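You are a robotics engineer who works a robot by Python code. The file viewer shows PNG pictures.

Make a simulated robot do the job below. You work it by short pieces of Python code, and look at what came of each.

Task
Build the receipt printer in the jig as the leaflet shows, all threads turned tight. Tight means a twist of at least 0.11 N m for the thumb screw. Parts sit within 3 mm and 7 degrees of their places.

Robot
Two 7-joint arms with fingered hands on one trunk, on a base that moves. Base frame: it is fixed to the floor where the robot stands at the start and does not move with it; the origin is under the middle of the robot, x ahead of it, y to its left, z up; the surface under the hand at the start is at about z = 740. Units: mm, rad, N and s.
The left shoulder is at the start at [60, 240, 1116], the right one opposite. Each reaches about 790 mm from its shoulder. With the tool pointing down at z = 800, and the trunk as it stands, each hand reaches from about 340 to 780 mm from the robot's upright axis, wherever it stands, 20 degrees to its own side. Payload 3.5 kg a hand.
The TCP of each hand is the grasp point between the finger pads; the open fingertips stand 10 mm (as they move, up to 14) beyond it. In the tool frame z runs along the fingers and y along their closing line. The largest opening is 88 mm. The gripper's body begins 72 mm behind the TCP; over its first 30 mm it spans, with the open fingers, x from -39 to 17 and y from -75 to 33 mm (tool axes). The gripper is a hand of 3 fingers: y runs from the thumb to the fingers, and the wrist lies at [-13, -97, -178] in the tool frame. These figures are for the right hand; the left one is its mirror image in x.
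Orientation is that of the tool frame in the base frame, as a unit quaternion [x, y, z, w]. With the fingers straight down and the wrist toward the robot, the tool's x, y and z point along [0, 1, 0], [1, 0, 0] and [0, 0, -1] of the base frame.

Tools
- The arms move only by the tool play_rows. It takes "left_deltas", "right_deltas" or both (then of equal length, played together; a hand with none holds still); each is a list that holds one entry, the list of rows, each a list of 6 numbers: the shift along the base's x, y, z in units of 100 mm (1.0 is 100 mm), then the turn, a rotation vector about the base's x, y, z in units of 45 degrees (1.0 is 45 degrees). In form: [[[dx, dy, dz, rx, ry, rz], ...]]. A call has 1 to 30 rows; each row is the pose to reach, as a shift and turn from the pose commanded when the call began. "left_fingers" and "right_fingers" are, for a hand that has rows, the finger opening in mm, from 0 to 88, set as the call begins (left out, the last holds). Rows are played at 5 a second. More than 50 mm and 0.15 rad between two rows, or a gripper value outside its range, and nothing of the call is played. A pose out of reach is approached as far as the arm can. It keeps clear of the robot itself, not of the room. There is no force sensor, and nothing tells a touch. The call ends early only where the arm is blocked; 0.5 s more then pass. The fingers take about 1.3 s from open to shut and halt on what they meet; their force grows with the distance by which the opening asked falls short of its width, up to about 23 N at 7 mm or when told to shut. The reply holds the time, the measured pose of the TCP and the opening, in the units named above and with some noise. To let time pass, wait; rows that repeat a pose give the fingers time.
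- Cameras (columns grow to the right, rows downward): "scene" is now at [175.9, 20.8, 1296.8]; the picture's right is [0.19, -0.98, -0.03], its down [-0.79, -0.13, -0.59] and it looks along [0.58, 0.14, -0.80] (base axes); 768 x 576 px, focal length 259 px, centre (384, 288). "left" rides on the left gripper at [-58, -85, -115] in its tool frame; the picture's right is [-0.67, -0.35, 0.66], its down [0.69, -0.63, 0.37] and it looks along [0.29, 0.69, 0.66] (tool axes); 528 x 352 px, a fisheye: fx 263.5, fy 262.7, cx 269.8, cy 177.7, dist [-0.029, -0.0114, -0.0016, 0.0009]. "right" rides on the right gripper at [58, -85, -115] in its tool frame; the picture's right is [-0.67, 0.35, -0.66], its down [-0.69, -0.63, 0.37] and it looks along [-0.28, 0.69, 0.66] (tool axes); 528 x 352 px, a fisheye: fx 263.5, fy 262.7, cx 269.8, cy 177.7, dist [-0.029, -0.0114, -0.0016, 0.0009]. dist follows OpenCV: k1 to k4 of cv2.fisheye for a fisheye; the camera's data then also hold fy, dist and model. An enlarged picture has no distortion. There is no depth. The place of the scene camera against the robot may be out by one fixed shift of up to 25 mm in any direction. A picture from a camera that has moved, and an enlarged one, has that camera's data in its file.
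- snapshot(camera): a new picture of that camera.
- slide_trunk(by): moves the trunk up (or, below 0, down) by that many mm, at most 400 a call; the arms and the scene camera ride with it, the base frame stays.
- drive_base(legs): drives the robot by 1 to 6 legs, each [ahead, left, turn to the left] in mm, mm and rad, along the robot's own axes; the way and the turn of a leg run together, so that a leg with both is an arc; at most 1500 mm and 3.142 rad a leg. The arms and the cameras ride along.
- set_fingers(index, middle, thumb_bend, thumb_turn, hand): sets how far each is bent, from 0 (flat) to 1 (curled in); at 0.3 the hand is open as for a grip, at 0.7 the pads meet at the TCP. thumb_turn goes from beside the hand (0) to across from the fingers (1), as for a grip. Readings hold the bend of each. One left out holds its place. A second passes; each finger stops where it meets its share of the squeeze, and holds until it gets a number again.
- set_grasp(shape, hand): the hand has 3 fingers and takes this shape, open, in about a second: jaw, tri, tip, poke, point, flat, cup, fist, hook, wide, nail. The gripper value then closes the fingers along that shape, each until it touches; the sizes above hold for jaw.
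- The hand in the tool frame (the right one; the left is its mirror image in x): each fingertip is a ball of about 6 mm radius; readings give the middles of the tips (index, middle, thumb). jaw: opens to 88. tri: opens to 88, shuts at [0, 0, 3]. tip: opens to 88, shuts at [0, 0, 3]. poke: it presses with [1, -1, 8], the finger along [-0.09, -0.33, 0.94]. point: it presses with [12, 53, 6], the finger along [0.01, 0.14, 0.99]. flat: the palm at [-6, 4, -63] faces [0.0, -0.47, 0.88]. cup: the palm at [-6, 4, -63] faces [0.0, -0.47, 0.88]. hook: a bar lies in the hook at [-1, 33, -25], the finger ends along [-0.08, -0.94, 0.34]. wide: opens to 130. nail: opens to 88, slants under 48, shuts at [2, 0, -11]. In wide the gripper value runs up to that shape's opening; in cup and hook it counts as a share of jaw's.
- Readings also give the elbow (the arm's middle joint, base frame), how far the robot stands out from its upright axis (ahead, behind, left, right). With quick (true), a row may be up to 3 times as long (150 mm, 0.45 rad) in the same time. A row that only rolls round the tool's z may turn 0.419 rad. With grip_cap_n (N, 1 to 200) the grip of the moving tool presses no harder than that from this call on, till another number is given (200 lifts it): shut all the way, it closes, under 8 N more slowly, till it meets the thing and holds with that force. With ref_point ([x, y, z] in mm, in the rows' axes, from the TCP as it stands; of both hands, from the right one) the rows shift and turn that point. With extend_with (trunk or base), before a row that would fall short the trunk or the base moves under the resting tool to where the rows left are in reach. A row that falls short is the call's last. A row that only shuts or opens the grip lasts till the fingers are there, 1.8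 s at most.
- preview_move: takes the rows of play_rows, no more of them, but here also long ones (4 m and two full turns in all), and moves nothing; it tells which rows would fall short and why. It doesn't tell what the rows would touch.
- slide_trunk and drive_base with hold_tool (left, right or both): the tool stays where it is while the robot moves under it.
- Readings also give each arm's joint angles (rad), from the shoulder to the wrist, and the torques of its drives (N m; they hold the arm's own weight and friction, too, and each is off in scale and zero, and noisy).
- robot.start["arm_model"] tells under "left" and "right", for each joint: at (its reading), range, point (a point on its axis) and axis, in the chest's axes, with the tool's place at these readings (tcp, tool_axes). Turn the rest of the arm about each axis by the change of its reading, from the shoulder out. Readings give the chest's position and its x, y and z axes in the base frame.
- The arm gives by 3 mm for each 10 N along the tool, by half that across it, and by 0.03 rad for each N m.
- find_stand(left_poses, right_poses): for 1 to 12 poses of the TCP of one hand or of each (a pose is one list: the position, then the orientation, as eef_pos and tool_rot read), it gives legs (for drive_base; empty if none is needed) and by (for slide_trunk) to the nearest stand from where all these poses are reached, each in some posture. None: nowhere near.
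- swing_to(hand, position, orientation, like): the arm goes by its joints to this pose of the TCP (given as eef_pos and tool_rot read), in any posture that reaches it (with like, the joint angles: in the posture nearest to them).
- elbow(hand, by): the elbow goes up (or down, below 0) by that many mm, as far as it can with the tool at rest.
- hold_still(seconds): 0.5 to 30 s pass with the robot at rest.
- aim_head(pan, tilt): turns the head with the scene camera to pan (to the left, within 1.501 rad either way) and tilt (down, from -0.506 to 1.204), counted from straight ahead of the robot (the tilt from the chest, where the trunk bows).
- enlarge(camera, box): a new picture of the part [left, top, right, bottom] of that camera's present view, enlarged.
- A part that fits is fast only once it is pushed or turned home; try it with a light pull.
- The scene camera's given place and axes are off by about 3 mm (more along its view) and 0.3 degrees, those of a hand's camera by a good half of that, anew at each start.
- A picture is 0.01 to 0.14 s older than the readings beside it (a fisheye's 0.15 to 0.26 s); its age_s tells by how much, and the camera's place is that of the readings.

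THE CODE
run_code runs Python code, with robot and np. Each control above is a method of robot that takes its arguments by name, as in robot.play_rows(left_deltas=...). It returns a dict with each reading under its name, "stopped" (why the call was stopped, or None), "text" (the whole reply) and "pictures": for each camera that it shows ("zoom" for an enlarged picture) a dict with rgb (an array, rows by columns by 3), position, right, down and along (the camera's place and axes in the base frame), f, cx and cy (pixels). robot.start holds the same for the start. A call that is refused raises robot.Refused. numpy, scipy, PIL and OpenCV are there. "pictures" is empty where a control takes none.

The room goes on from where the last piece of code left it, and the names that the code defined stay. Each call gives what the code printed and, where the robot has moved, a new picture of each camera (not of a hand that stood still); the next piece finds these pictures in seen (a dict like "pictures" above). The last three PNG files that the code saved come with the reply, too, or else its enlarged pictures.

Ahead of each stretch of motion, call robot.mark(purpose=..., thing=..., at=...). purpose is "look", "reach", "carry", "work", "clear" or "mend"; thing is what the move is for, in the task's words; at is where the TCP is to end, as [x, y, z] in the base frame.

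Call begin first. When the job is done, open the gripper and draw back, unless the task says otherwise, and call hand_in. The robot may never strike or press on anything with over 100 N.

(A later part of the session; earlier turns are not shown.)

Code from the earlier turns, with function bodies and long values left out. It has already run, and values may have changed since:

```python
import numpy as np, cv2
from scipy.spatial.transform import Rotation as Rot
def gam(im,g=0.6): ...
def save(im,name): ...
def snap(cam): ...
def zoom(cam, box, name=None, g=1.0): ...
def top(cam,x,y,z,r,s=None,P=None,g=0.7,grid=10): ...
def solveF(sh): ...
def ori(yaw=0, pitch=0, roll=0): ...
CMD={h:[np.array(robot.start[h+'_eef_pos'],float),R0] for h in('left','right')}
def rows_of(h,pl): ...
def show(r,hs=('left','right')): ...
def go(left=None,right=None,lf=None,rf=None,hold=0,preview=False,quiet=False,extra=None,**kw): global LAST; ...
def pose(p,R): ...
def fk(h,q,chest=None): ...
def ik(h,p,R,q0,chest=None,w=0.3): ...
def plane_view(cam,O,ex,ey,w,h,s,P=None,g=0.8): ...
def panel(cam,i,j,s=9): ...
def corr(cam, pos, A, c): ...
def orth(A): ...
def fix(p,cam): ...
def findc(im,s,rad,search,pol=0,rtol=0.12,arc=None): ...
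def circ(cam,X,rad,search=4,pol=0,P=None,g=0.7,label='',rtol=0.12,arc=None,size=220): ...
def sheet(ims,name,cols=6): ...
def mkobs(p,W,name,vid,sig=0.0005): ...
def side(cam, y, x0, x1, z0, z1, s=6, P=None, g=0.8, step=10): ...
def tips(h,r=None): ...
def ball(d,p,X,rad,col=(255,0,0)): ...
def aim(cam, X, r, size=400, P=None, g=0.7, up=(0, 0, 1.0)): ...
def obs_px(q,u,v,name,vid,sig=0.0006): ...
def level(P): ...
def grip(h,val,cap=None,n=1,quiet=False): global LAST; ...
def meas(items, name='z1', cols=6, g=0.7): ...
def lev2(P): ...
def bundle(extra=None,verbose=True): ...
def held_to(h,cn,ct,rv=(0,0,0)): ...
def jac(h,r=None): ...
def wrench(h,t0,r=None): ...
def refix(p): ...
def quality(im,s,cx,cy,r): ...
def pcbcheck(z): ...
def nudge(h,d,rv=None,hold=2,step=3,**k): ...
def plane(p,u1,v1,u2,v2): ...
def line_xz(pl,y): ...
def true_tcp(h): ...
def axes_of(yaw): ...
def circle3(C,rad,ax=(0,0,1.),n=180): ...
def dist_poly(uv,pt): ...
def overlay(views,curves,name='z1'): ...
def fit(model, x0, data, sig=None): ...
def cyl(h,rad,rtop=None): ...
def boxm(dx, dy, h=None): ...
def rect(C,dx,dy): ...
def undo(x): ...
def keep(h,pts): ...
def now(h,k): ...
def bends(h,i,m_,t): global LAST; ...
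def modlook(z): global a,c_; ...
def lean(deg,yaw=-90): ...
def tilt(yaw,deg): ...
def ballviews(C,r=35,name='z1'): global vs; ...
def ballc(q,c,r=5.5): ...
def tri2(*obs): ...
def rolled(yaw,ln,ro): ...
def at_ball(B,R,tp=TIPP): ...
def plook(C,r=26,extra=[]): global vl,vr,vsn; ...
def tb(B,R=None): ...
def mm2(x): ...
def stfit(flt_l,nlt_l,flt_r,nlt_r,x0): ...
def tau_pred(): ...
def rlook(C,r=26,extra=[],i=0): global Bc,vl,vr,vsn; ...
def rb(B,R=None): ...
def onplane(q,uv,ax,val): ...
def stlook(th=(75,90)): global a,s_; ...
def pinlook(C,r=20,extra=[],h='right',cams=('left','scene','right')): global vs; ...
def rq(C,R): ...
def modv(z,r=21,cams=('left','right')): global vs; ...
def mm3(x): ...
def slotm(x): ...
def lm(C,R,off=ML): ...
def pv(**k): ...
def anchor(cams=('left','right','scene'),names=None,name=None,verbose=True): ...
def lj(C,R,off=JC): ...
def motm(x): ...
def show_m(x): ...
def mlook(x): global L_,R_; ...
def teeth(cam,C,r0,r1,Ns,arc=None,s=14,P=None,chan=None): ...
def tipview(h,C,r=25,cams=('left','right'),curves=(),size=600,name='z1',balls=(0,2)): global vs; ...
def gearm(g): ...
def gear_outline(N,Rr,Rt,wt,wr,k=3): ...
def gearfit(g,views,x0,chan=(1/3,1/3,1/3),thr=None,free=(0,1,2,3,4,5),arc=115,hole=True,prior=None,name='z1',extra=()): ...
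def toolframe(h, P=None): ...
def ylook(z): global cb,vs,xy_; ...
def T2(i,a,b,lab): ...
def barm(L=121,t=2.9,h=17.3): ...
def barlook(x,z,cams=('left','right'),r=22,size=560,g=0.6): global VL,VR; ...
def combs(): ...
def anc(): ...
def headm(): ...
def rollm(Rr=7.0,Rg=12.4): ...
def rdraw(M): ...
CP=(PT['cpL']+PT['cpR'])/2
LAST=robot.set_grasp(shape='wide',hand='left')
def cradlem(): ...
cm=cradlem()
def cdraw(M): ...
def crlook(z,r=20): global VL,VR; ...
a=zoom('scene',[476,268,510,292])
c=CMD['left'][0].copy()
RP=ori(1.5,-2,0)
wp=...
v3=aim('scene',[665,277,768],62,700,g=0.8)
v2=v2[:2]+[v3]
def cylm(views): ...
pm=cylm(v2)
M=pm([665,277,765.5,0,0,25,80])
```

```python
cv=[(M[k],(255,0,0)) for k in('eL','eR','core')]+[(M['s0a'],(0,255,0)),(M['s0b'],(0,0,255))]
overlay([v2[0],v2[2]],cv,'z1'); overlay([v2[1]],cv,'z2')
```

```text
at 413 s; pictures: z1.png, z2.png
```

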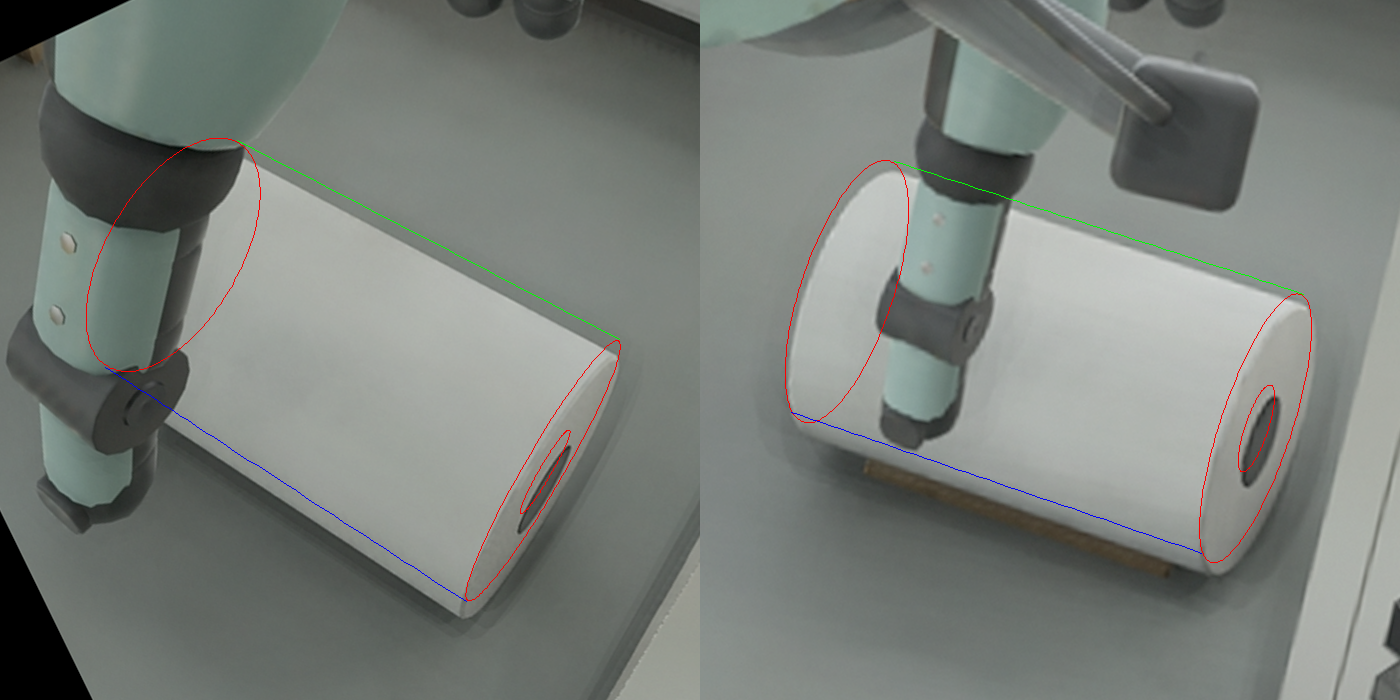

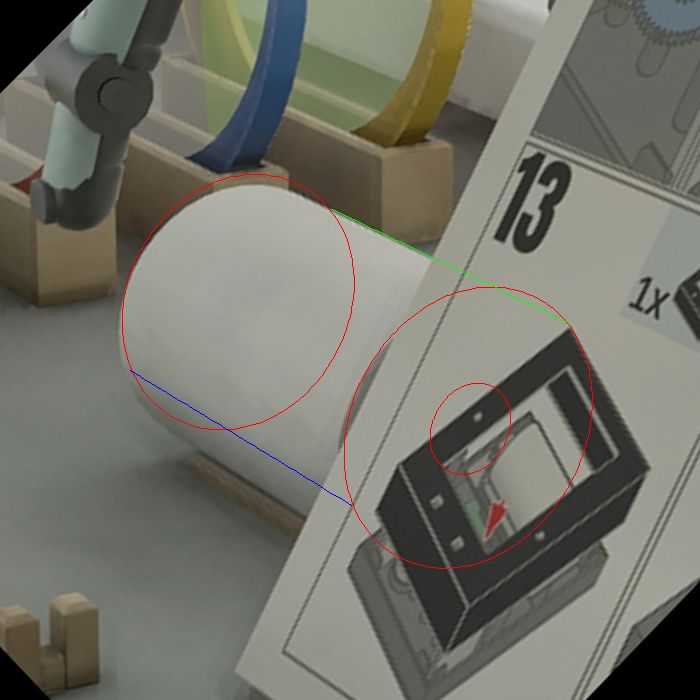

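```python
x=fit(pm,[663,277,764,0,0,25,80],[(v2[0],'R',[(544,489)]),(v2[2],'R',[(561,442)]),(v2[0],'s0a',[(250,161),(430,257),(605,351)]),(v2[0],'s0b',[(170,427),(320,525),(458,616)]),
 (v2[2],'s2a',[(320,212),(450,255),(590,302)]),(v2[2],'s2b',[(110,430),(300,500),(500,571)]),(v2[2],'eL',[(88,380),(110,280),(170,178)]),(v2[1],'eL',[(120,340),(150,240),(250,186)]),(v2[1],'s1a',[(330,206),(420,252)])],sig=np.array([9,9,9,.3,3,3,3]))
PRo=x[:3].copy(); PRr=x[5]
t0=np.array(LAST['left_joint torques'])
tg,_=at_ball(PRo+[0,0,-1.0],RP,np.array([1.0,-0.3,3.0]))
tg+=CMD['left'][0]-np.array([664.8,276.5,807.7]); print(tg.round(1))
go(left=[(tg,RP)],lf=62,step=10,hold=2); print(wrench('left',t0)[1])
anchor(verbose=False,cams=('right','scene'))
M=pm(x); ax=np.linspace(M['L'],M['R'],20)
tp=tipview('left',PRo,55,cams=('left','right'),balls=(0,1,2),size=700,curves=[(M['eL'],(255,0,0)),(M['eR'],(255,0,0)),(ax+[-37,0,0],(0,255,255)),(ax+[37,0,0],(0,255,255))])
```

```text
fit [662.82 275.37 765.12  -0.19  -0.84  24.73  79.85] res px [ 1.  1. -3.  1. -2. -1. -1. -6. -3. -2.  1.  2.  2.  3.  1.  1. -1.  1. -3.  0.  2.  4.  1. -1. -0. -0.  0. -1. -1. -0. -0.]
[663.2 273.9 767.4]
left t 415.2 pos [662.9 274.7 767.3] err [-0.3  0.8 -0.1] rot err [0.13 0.06 0.29] open 63.7 tips [[-4.4, 36.8, 3.2], [9.6, 36.9, 2.4], [0.2, -37.1, 3.5]]
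[-0.7  0.4  2.3]
true tcp [662.9 274.7 767.3] tips [[699.9, 271.5, 765.3], [699.5, 285.4, 766.2], [626.0, 273.8, 762.5]]
at 415 s; pictures: scene, left, z1.png
```

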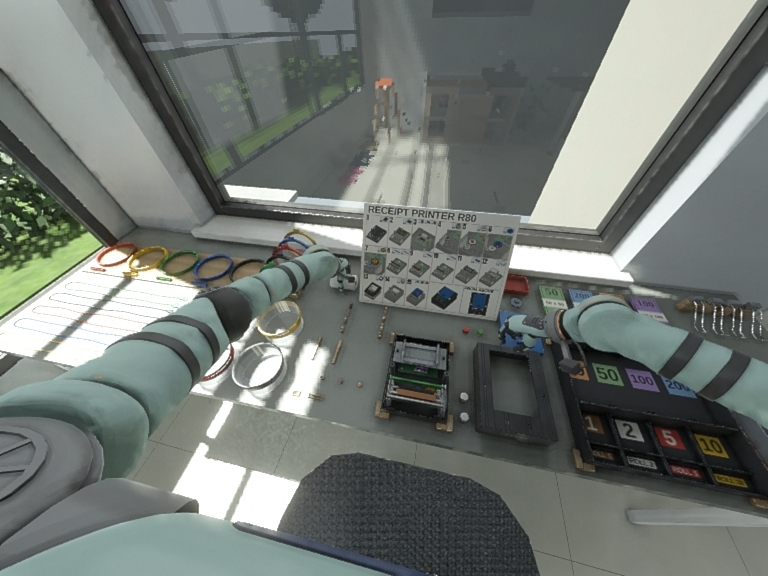

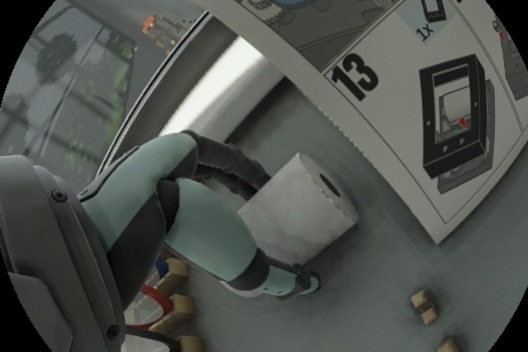

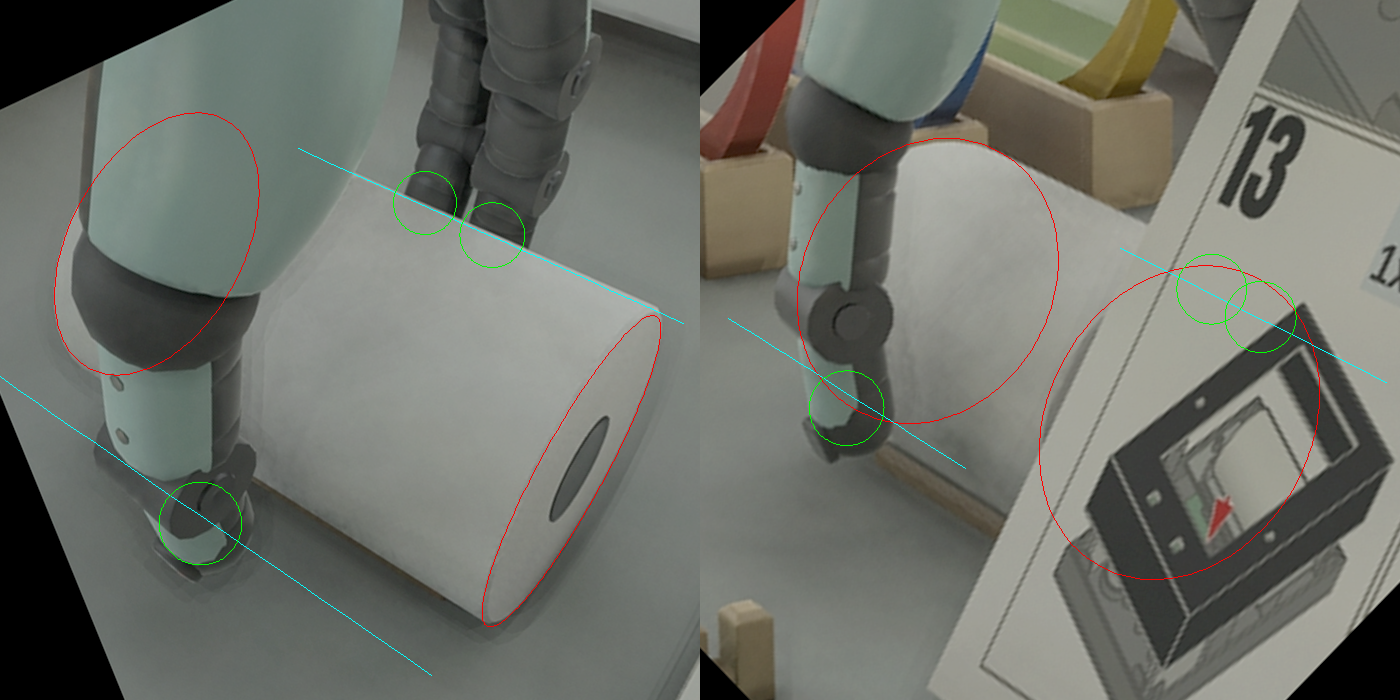

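```python
grip('left',0,cap=8); print(wrench('left',t0)[1])
anchor(verbose=False,cams=('right','scene'))
tp=tipview('left',PRo,55,cams=('left','right'),balls=(0,1,2),size=700,curves=[(M['eL'],(255,0,0)),(M['eR'],(255,0,0))])
```

```text
left t 416.5 pos [662.7 274.4 766.9] err [-0.5  0.5 -0.5] rot err [0.13 0.06 0.29] open 46.2 tips [[-5.0, 27.3, 2.8], [9.6, 27.8, 2.9], [0.5, -31.2, 2.8]]
[-2.6  0.6  3. ]
true tcp [662.7 274.4 766.9] tips [[690.2, 270.3, 765.0], [690.3, 284.9, 765.0], [631.6, 273.9, 763.0]]
at 417 s; pictures: scene, left, z1.png
```

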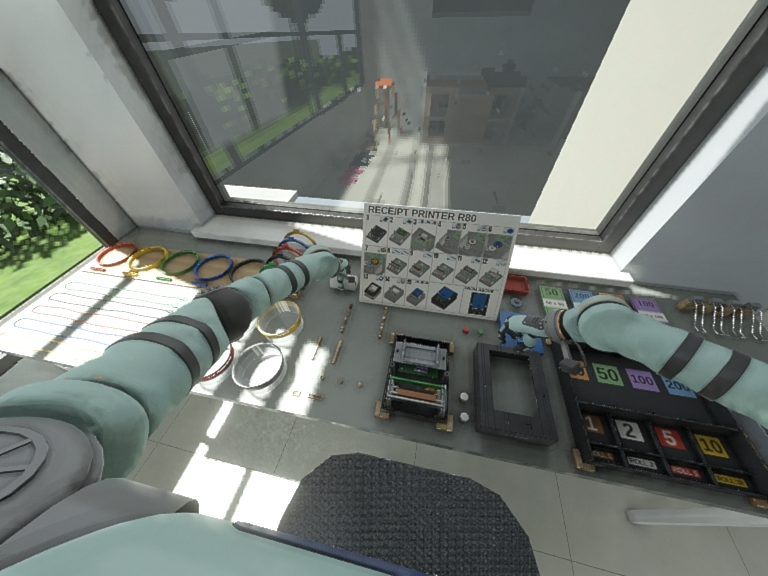

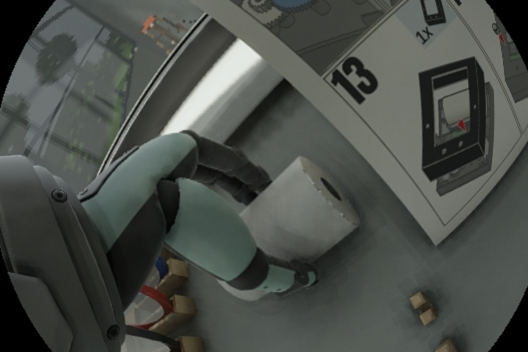

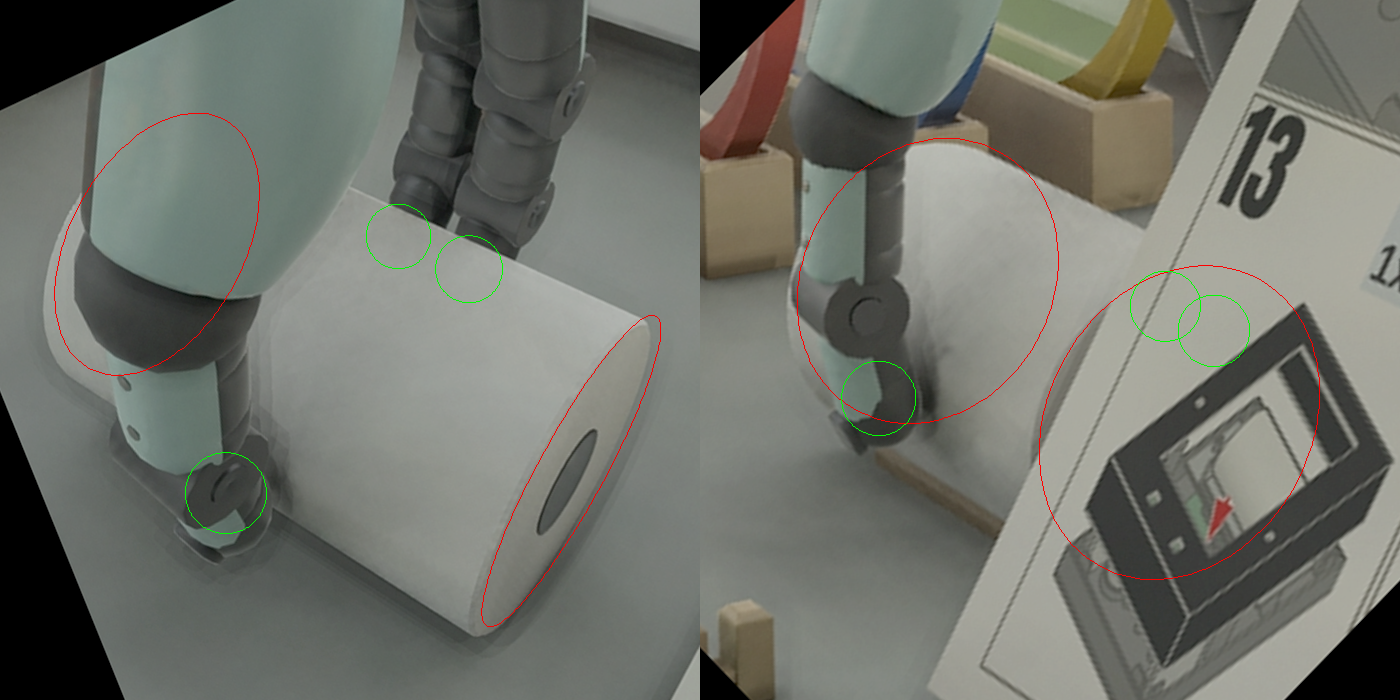

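```python
c=CMD['left'][0].copy()
p,R=held_to('left',[660.5,275.4,765.1],[CP[0]+0.3,CP[1]+0.3,830.5],(0,0,0)); print(p.round(1))
wp=[(c+[-3,0,45],None),(np.array([545,262,845]),None),(np.array([450,30,850]),None),(p+[0,0,5],None),(p,None)]
if pv(left=wp,blend=20):
    robot.mark(purpose='carry',thing='paper roll',at=list(p))
    go(left=wp,blend=20,hold=3,step=36)
anchor(verbose=False)
def prlook(z):
    global v2,pm
    v2=[aim(c_,[CP[0],CP[1],z-8],62,700,g=0.7) for c_ in('left','right','scene')]; pm=cylm(v2)
    M=pm([CP[0]+0.3,CP[1]+0.3,z,0,0,24.8,80]); Mc=cm([CP[0]+0.3,CP[1]+0.3,776,0,0,-0.1])
    cv=[(M[k],(255,0,0)) for k in('eL','eR','core')]+[(Mc[k],(0,255,0)) for k in('wL','wR')]
    overlay(v2[:2],cv,'z1'); overlay(v2[2:],cv,'z2')
prlook(830.5)
```

```text
[439.7   0.5 832.8]
every row is in reach
left t 420.7 pos [437.    1.1 833.4] err [-2.7  0.6  0.6] rot err [-0.02  0.05 -0.2 ] open 44.7 tips [[-5.6, 25.9, 2.6], [9.2, 27.6, 3.3], [-0.9, -31.0, 2.2]]
at 421 s; pictures: scene, left, z1.png, z2.png
```

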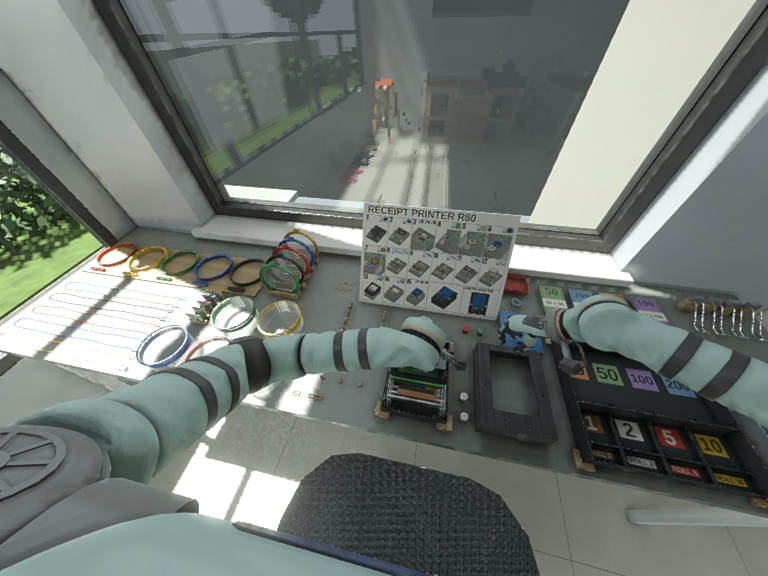

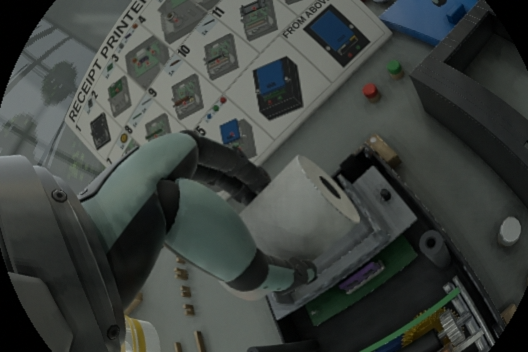

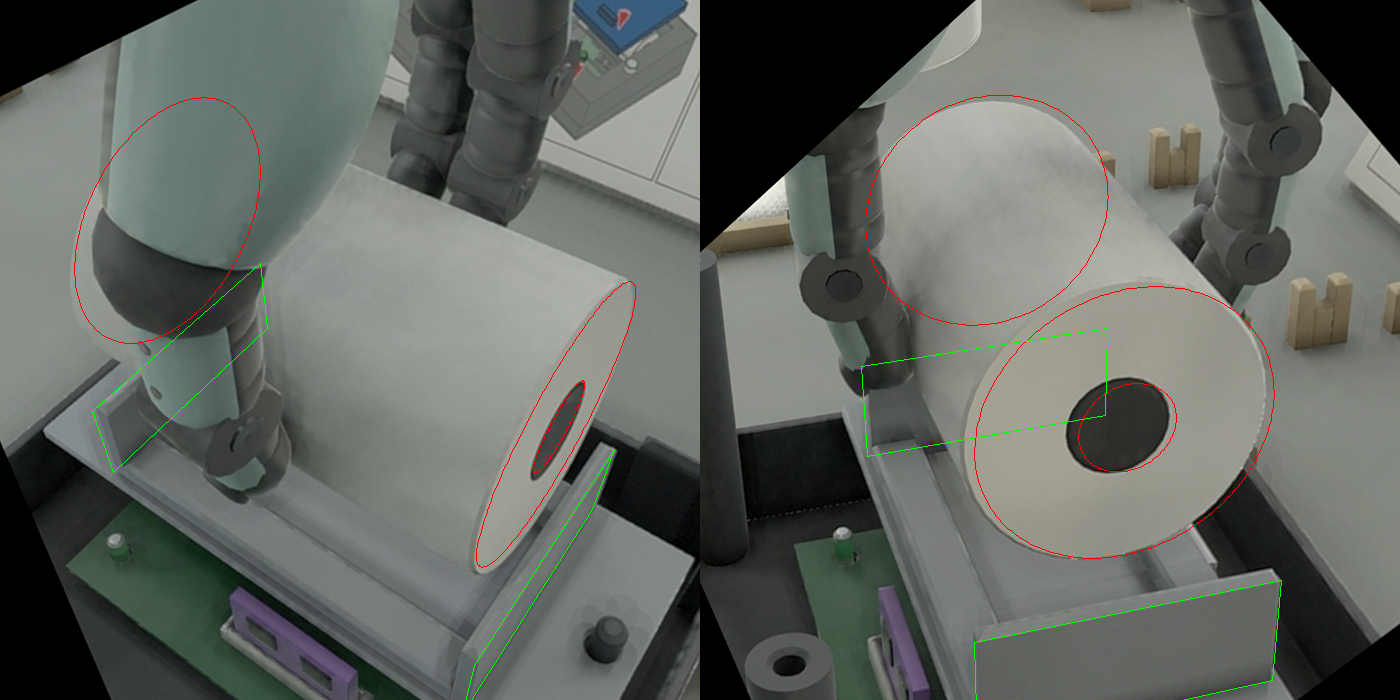

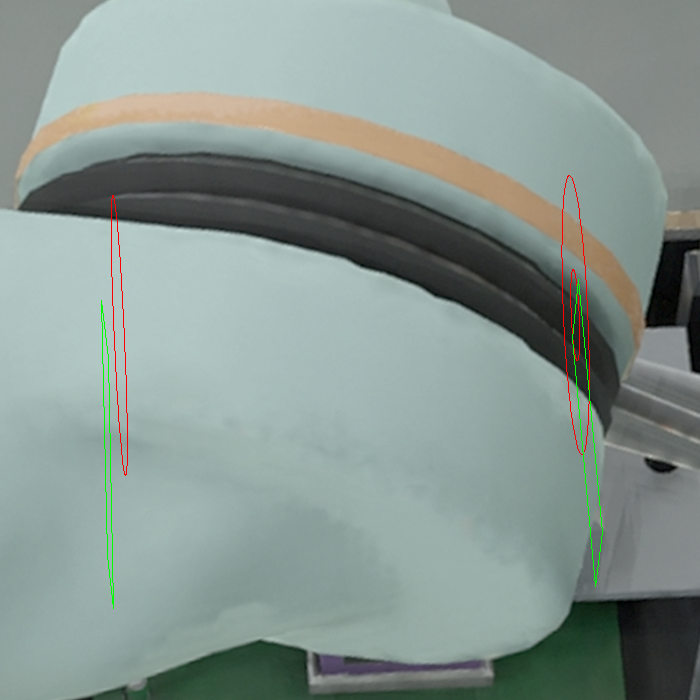

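```python
x=fit(pm,[436,2,830.5,0,0,24.8,80],[(v2[0],'R',[(558,430)]),(v2[1],'R',[(418,425)]),(v2[0],'s0a',[(355,167),(500,226),(620,277)]),(v2[0],'s0b',[(300,473),(400,530),(470,570)]),(v2[0],'eL',[(70,290),(85,330),(120,356)]),
 (v2[1],'eL',[(200,140),(290,101),(370,130)]),(v2[1],'s1a',[(410,170),(500,263)]),(v2[1],'eR',[(268,440),(567,380),(450,283),(380,558)])],sig=np.array([9,9,9,5,5,.2,.3]))
t0=np.array(LAST['left_joint torques'])
p,R=held_to('left',x[:3],[CP[0]+0.3,CP[1]+0.3,825.0],(-x[3],0,-x[4]))
go(left=[(p,R),(p-[0,0,10],R)],step=4,ease=False,blend=0,hold=2); print(wrench('left',t0)[1])
anchor(verbose=False); prlook(815)
```

```text
fit [435.5    1.77 830.28  -1.5    0.15  24.91  79.93] res px [-0.  0.  2.  1. -1.  0. -1. -4. -1.  0. -1.  1. -2.  1. -0. -0.  1.  6.  2. -0.  2.  1. -0. -0. -0. -1.  0.  1. -0.]
left t 422.0 pos [440.7   2.  816.7] err [-0.4  1.3 -0.8] rot err [-0.06 -0.09 -0.11] open 44.7 tips [[-5.6, 25.9, 2.6], [9.2, 27.6, 3.3], [-0.9, -31.0, 2.2]]
[ 0.7 -0.1 -1.1]
at 422 s; pictures: scene, left, z1.png, z2.png
```

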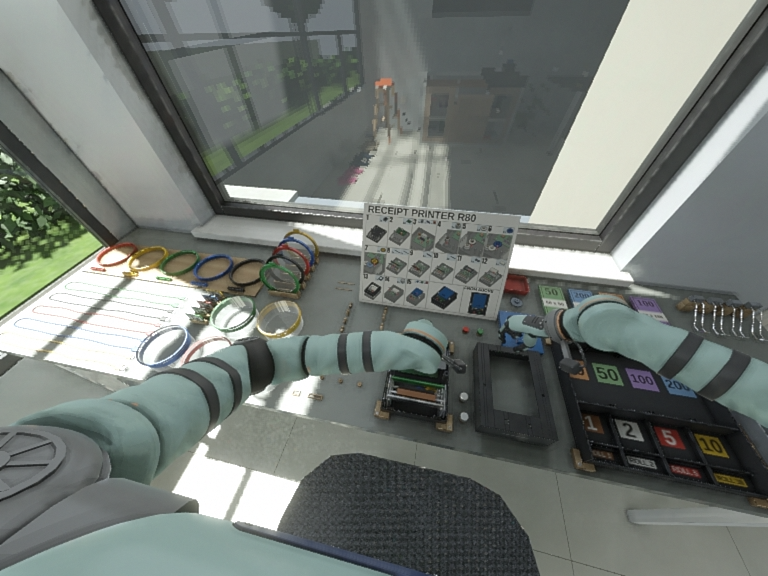

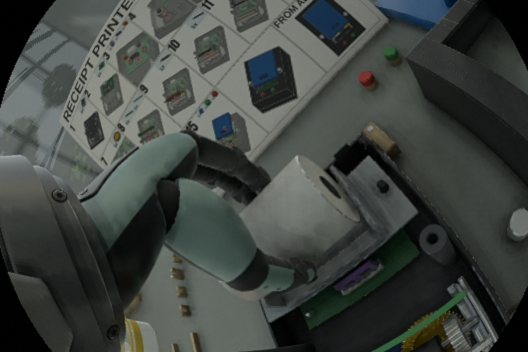

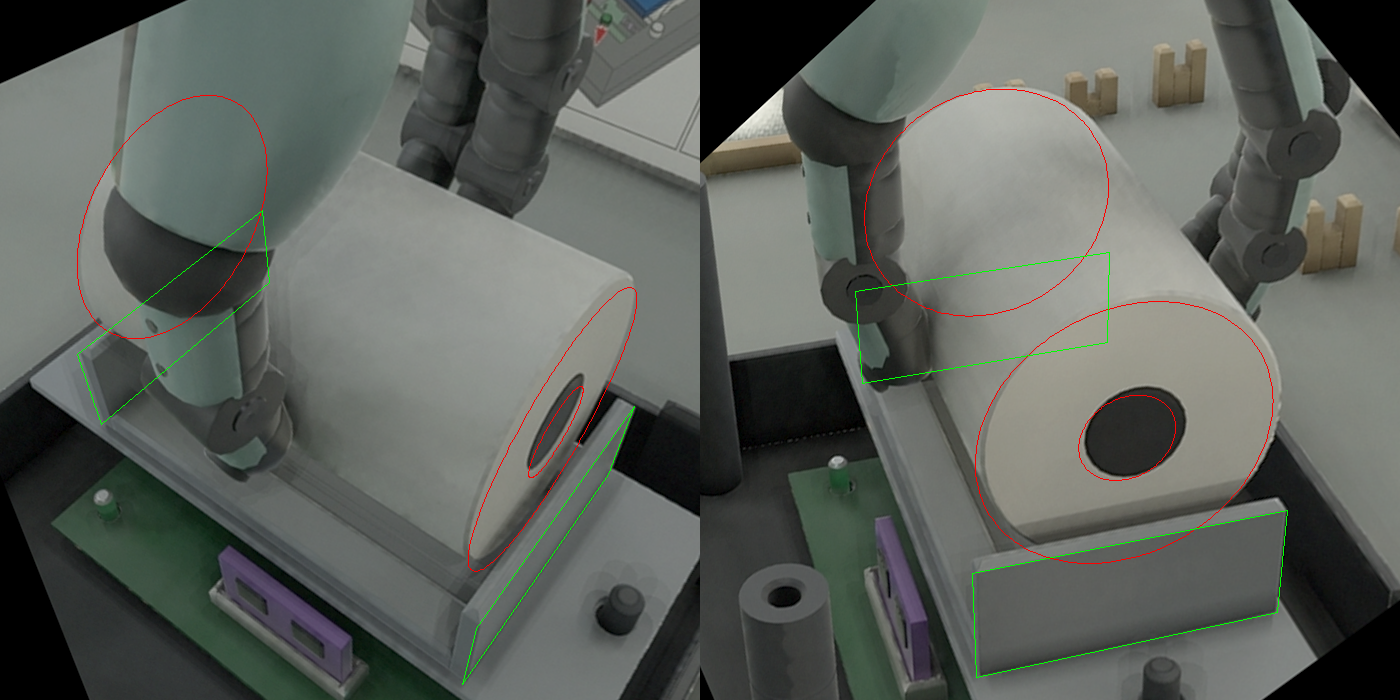

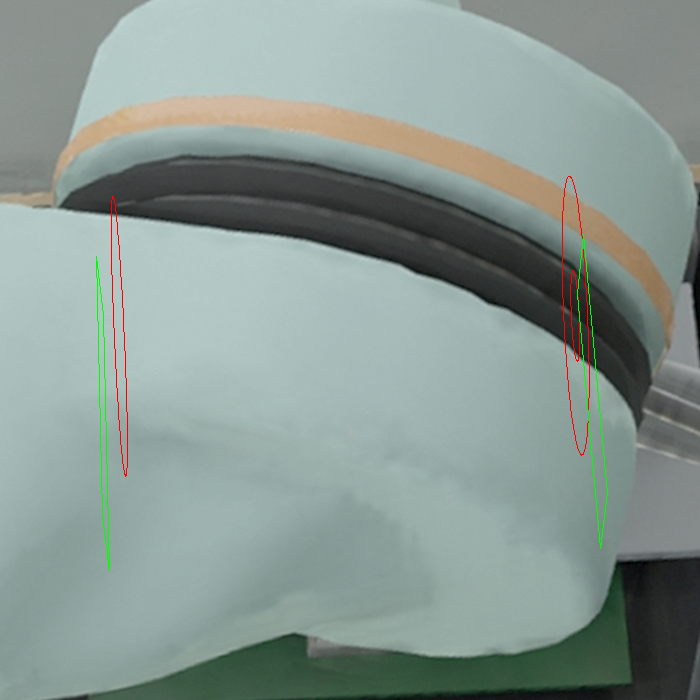

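```python
c=CMD['left'][0].copy()
go(left=[(c+[-1.3,-0.9,-5],None),(c+[-1.3,-0.9,-14.6],None)],step=3,ease=False,blend=0,hold=2); print(wrench('left',t0)[1])
anchor(verbose=False); prlook(800.8)
```

```text
left t 423.5 pos [438.9  -0.5 803.1] err [-0.9 -0.3  0.2] rot err [ 0.02 -0.17 -0.11] open 44.7 tips [[-5.6, 25.9, 2.6], [9.2, 27.6, 3.3], [0.5, -31.2, 1.4]]
[ 1.2 -0.1  2.6]
at 424 s; pictures: scene, left, z1.png, z2.png
```

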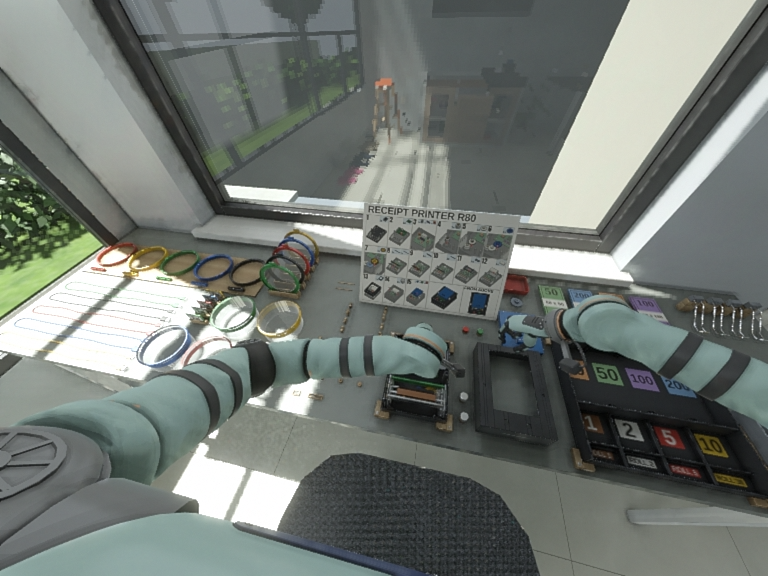

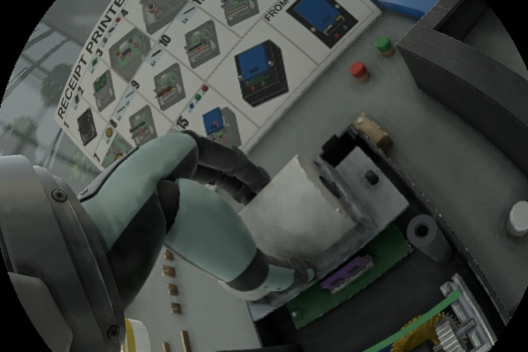

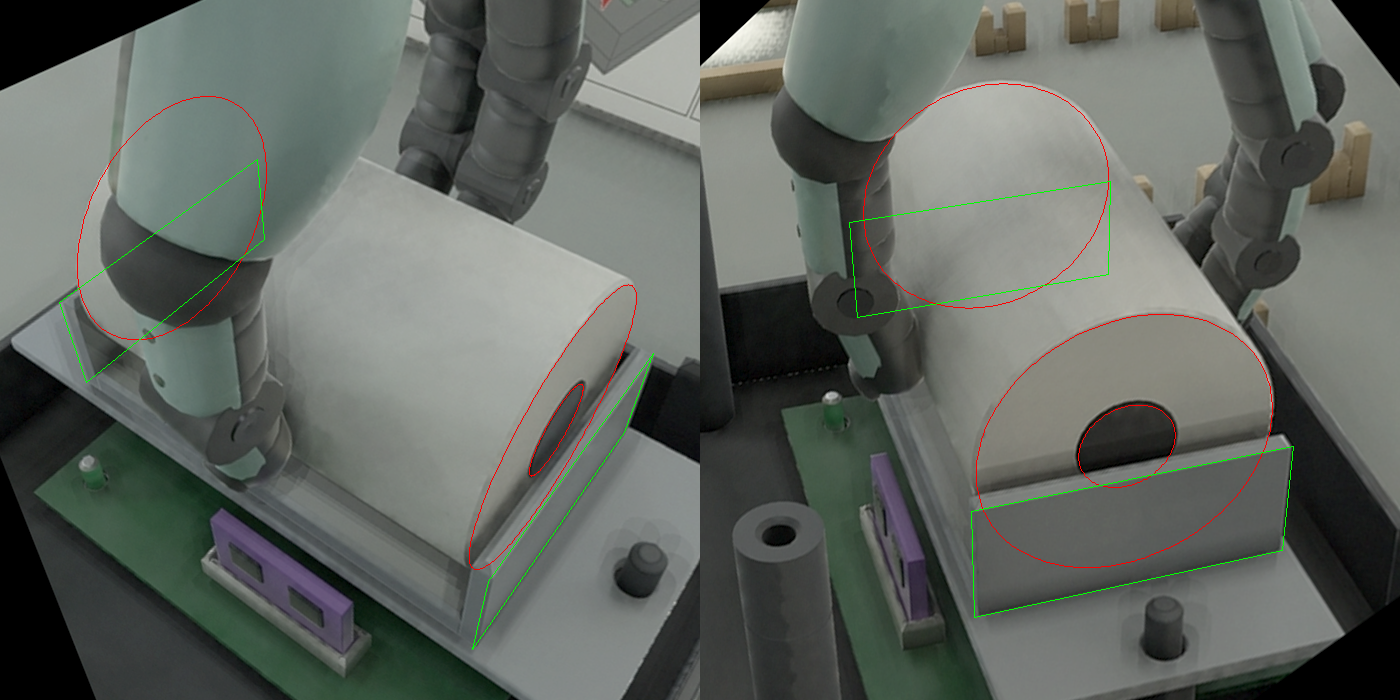

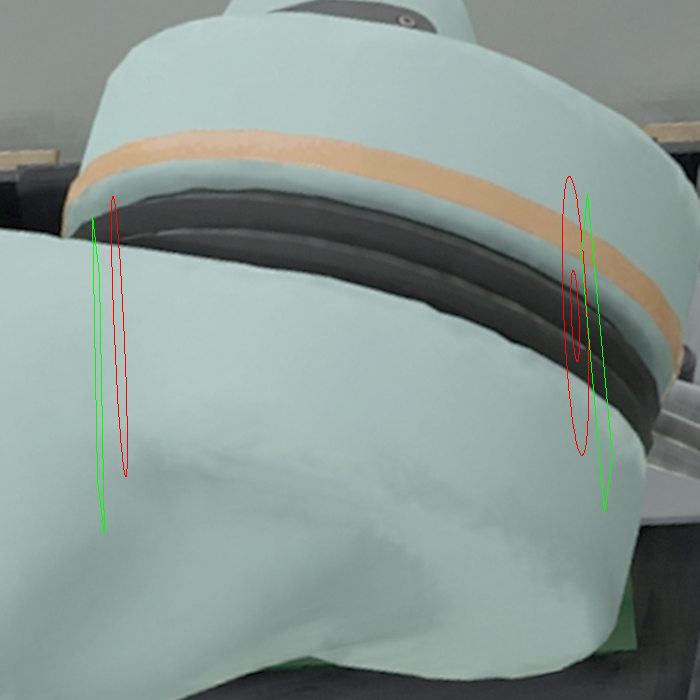

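```python
im,p=top('scene',395,-205,795,115,s=4.2,g=0.55); save(im,'z1')
im,p=top('right',395,-205,795,115,s=4.2,g=0.55); save(im,'z2')
a=zoom('scene',[428,282,504,316]); save(gam(a['rgb'],0.8),'z3')
```

```text
at 424 s; pictures: z1.png, z2.png, z3.png
```

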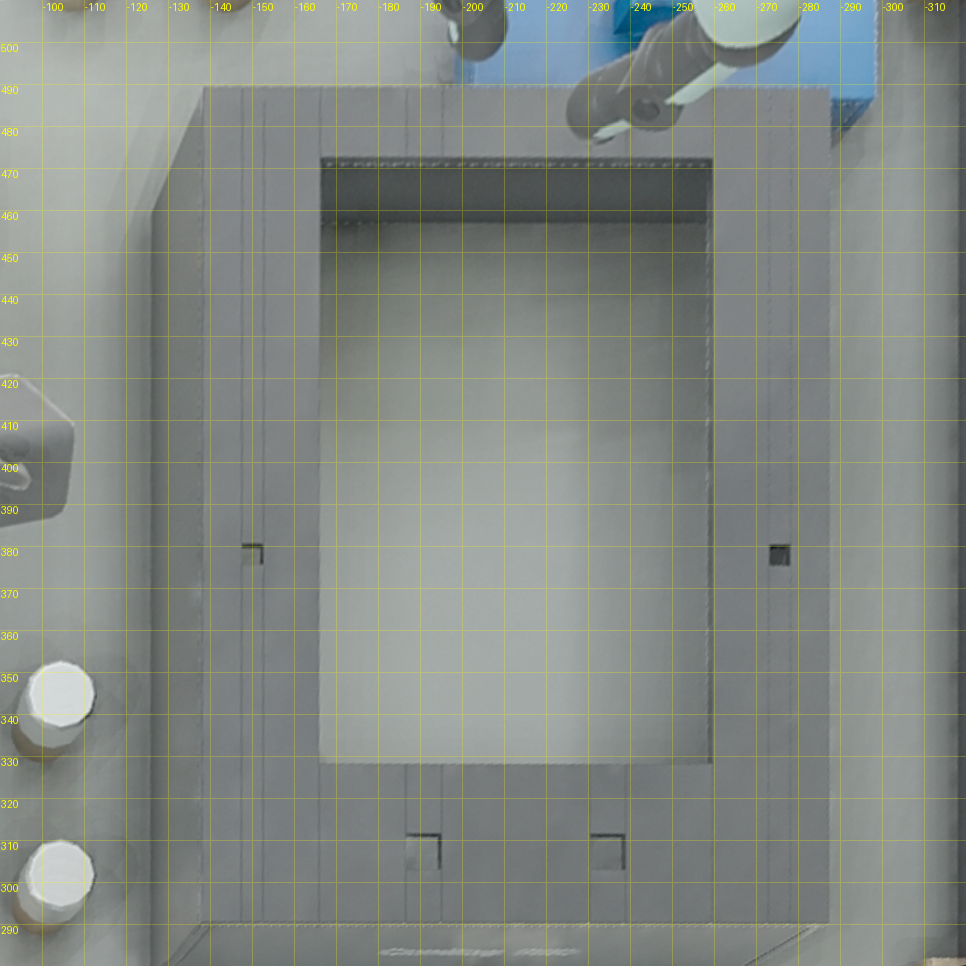

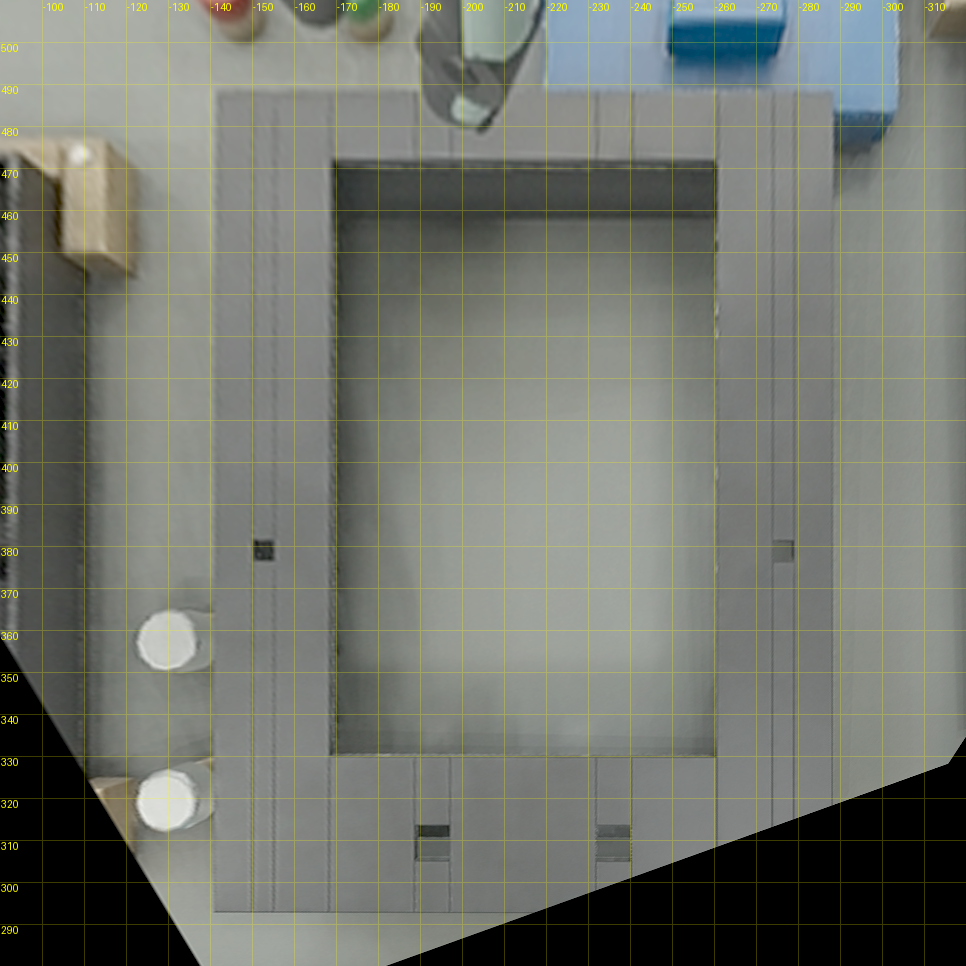

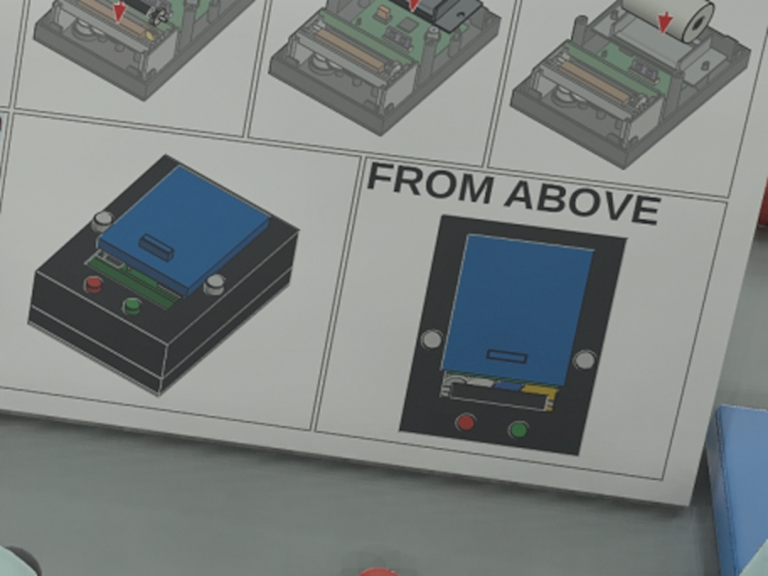

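```python
anchor(verbose=False,cams=('right','scene'))
Ps,Pr=snap('scene'),snap('right')
def tri_o(uvs,uvr,x=395,y=-205,z=795,r=115,s=4.2):
    A=np.zeros((3,3)); b=np.zeros(3); rs=[]
    for P,(u,v) in((Ps,uvs),(Pr,uvr)):
        Wp=np.array([x+r-(v+.5)/s,y+r-(u+.5)/s,z]); d=Wp-P['position']; d/=np.linalg.norm(d); Mx=np.eye(3)-np.outer(d,d); A+=Mx; b+=Mx@P['position']; rs.append((Mx,P['position']))
    X=np.linalg.solve(A,b); return X.round(1),round(max(np.linalg.norm(Mx@(X-o)) for Mx,o in rs),2)
for lab,a,b in[('BL',(203,86),(216,91)),('BR',(830,88),(834,91)),('FL',(201,924),(213,912)),('win BL',(320,157),(331,158)),('win BR',(713,158),(718,160)),('win FL',(319,763),(329,756)),('win FR',(713,763),(717,757)),('screw L',(252.5,554),(263.5,550)),('screw R',(779.5,555),(783.5,551)),('btn L',(423.5,851),(432.5,843)),('btn R',(608,852),(613.5,843))]: print(lab,*tri_o(a,b))
v2=[aim(c_,[575,-265,755],85,760,g=0.7) for c_ in('right','scene')]; save(np.hstack([q['rgb'] for q in v2]),'z1')
v3=[aim('right',[390,-140,770],60,700,g=0.5),aim('left',[390,-170,770],110,700,g=0.5)]; save(np.hstack([q['rgb'] for q in v3]),'z2')
print(Ps['position'].round(0),Pr['position'].round(0))
```

```text
BL [ 491.4 -139.4  791.1] 0.34
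BR [ 492.1 -290.4  789.8] 0.1
FL [ 291.1 -138.9  791.2] 0.14
win BL [ 474.7 -167.5  791.2] 0.05
win BR [ 474.5 -261.7  791. ] 0.15
win FL [ 329.3 -167.1  791.7] 0.09
win FR [ 329.2 -261.2  792.3] 0.05
screw L [ 379.3 -151.2  791.7] 0.11
screw R [ 379.  -277.3  792. ] 0.11
btn L [ 308.2 -192.2  791.7] 0.13
btn R [ 308.1 -236.2  791.7] 0.04
[ 112.   19. 1391.] [ 362. -235.  968.]
at 424 s; pictures: z1.png, z2.png
```

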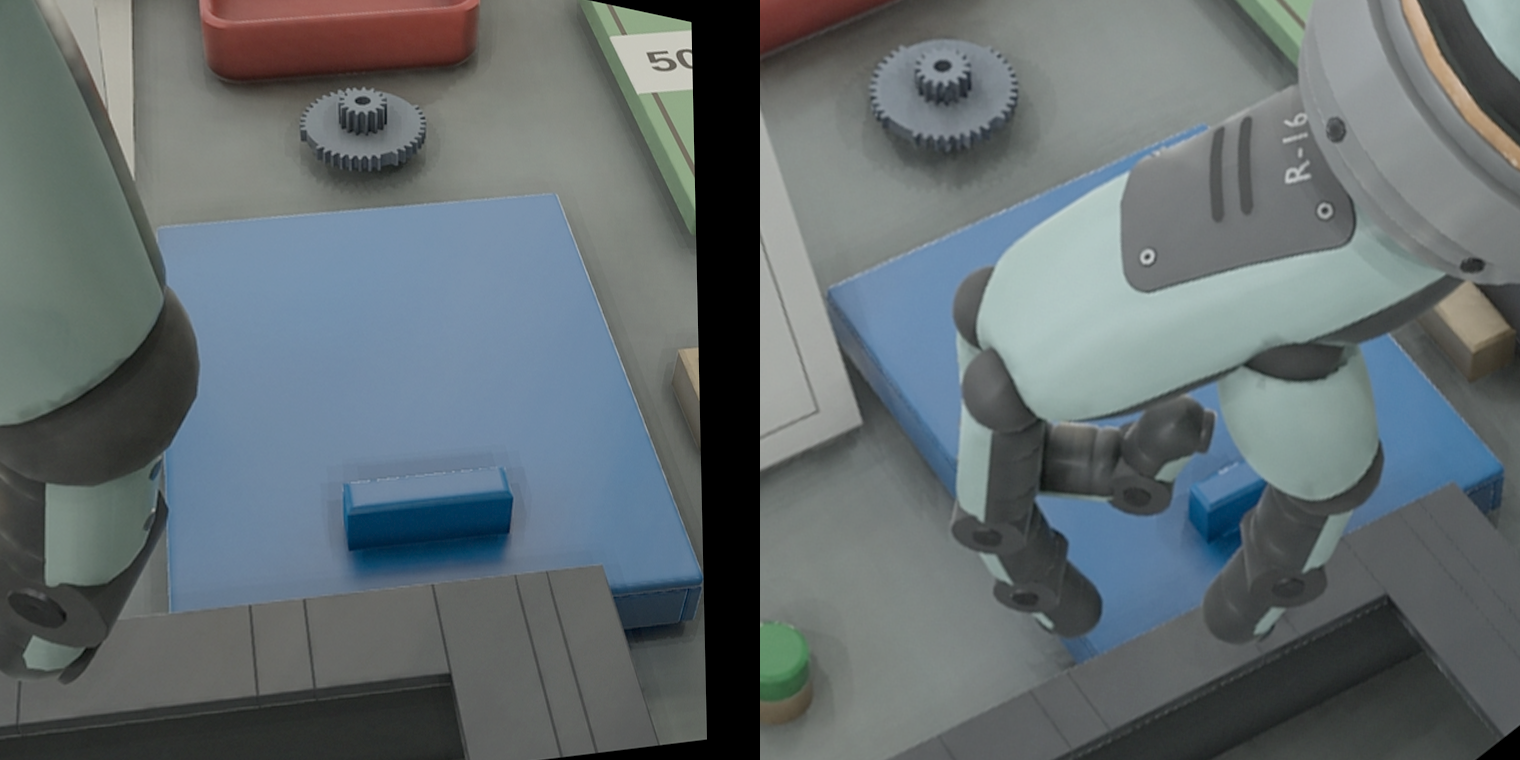

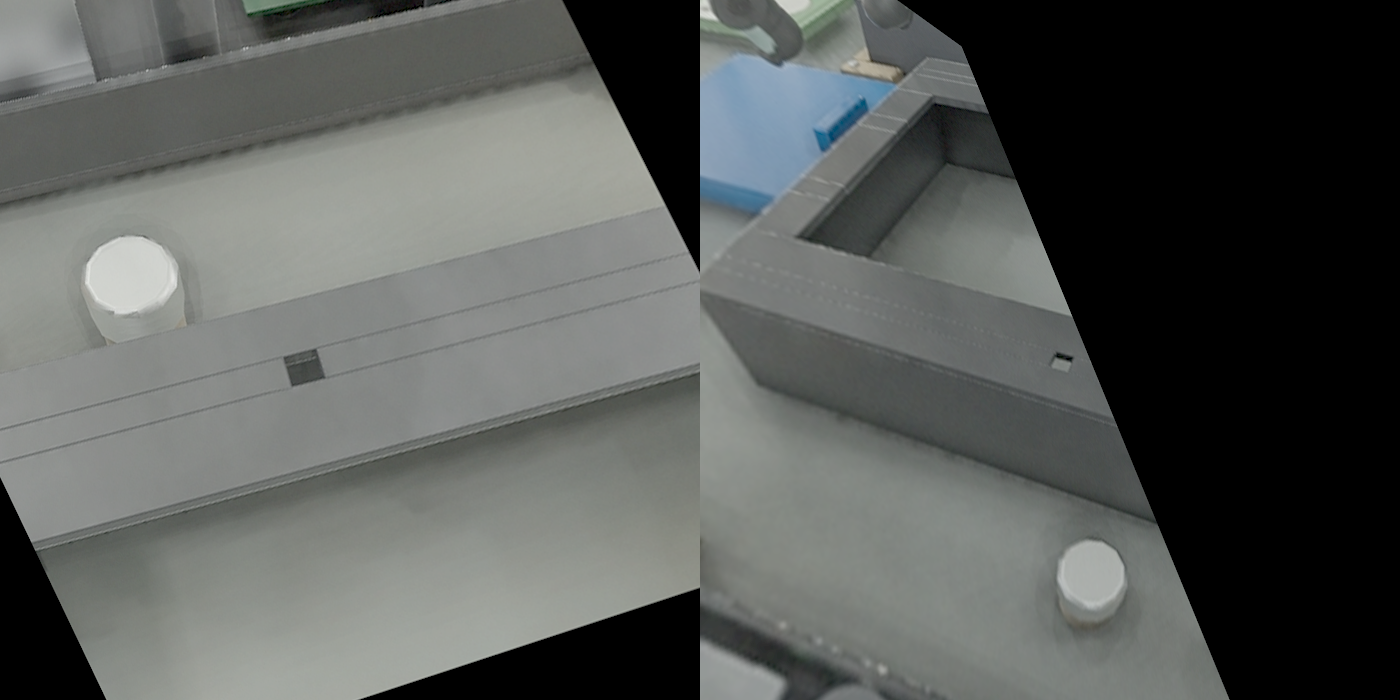

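```python
import inspect
S=snap('scene'); Lc=snap('left'); Rc=snap('right')
save(gam(S['rgb'],0.8),'z1'); save(np.hstack([gam(Lc['rgb'],.7),gam(Rc['rgb'],.7)]),'z2')
p=aim('scene',[430,-100,770],260,900); save(p['rgb'],'z3')
```

```text
at 424 s; pictures: z1.png, z2.png, z3.png
```

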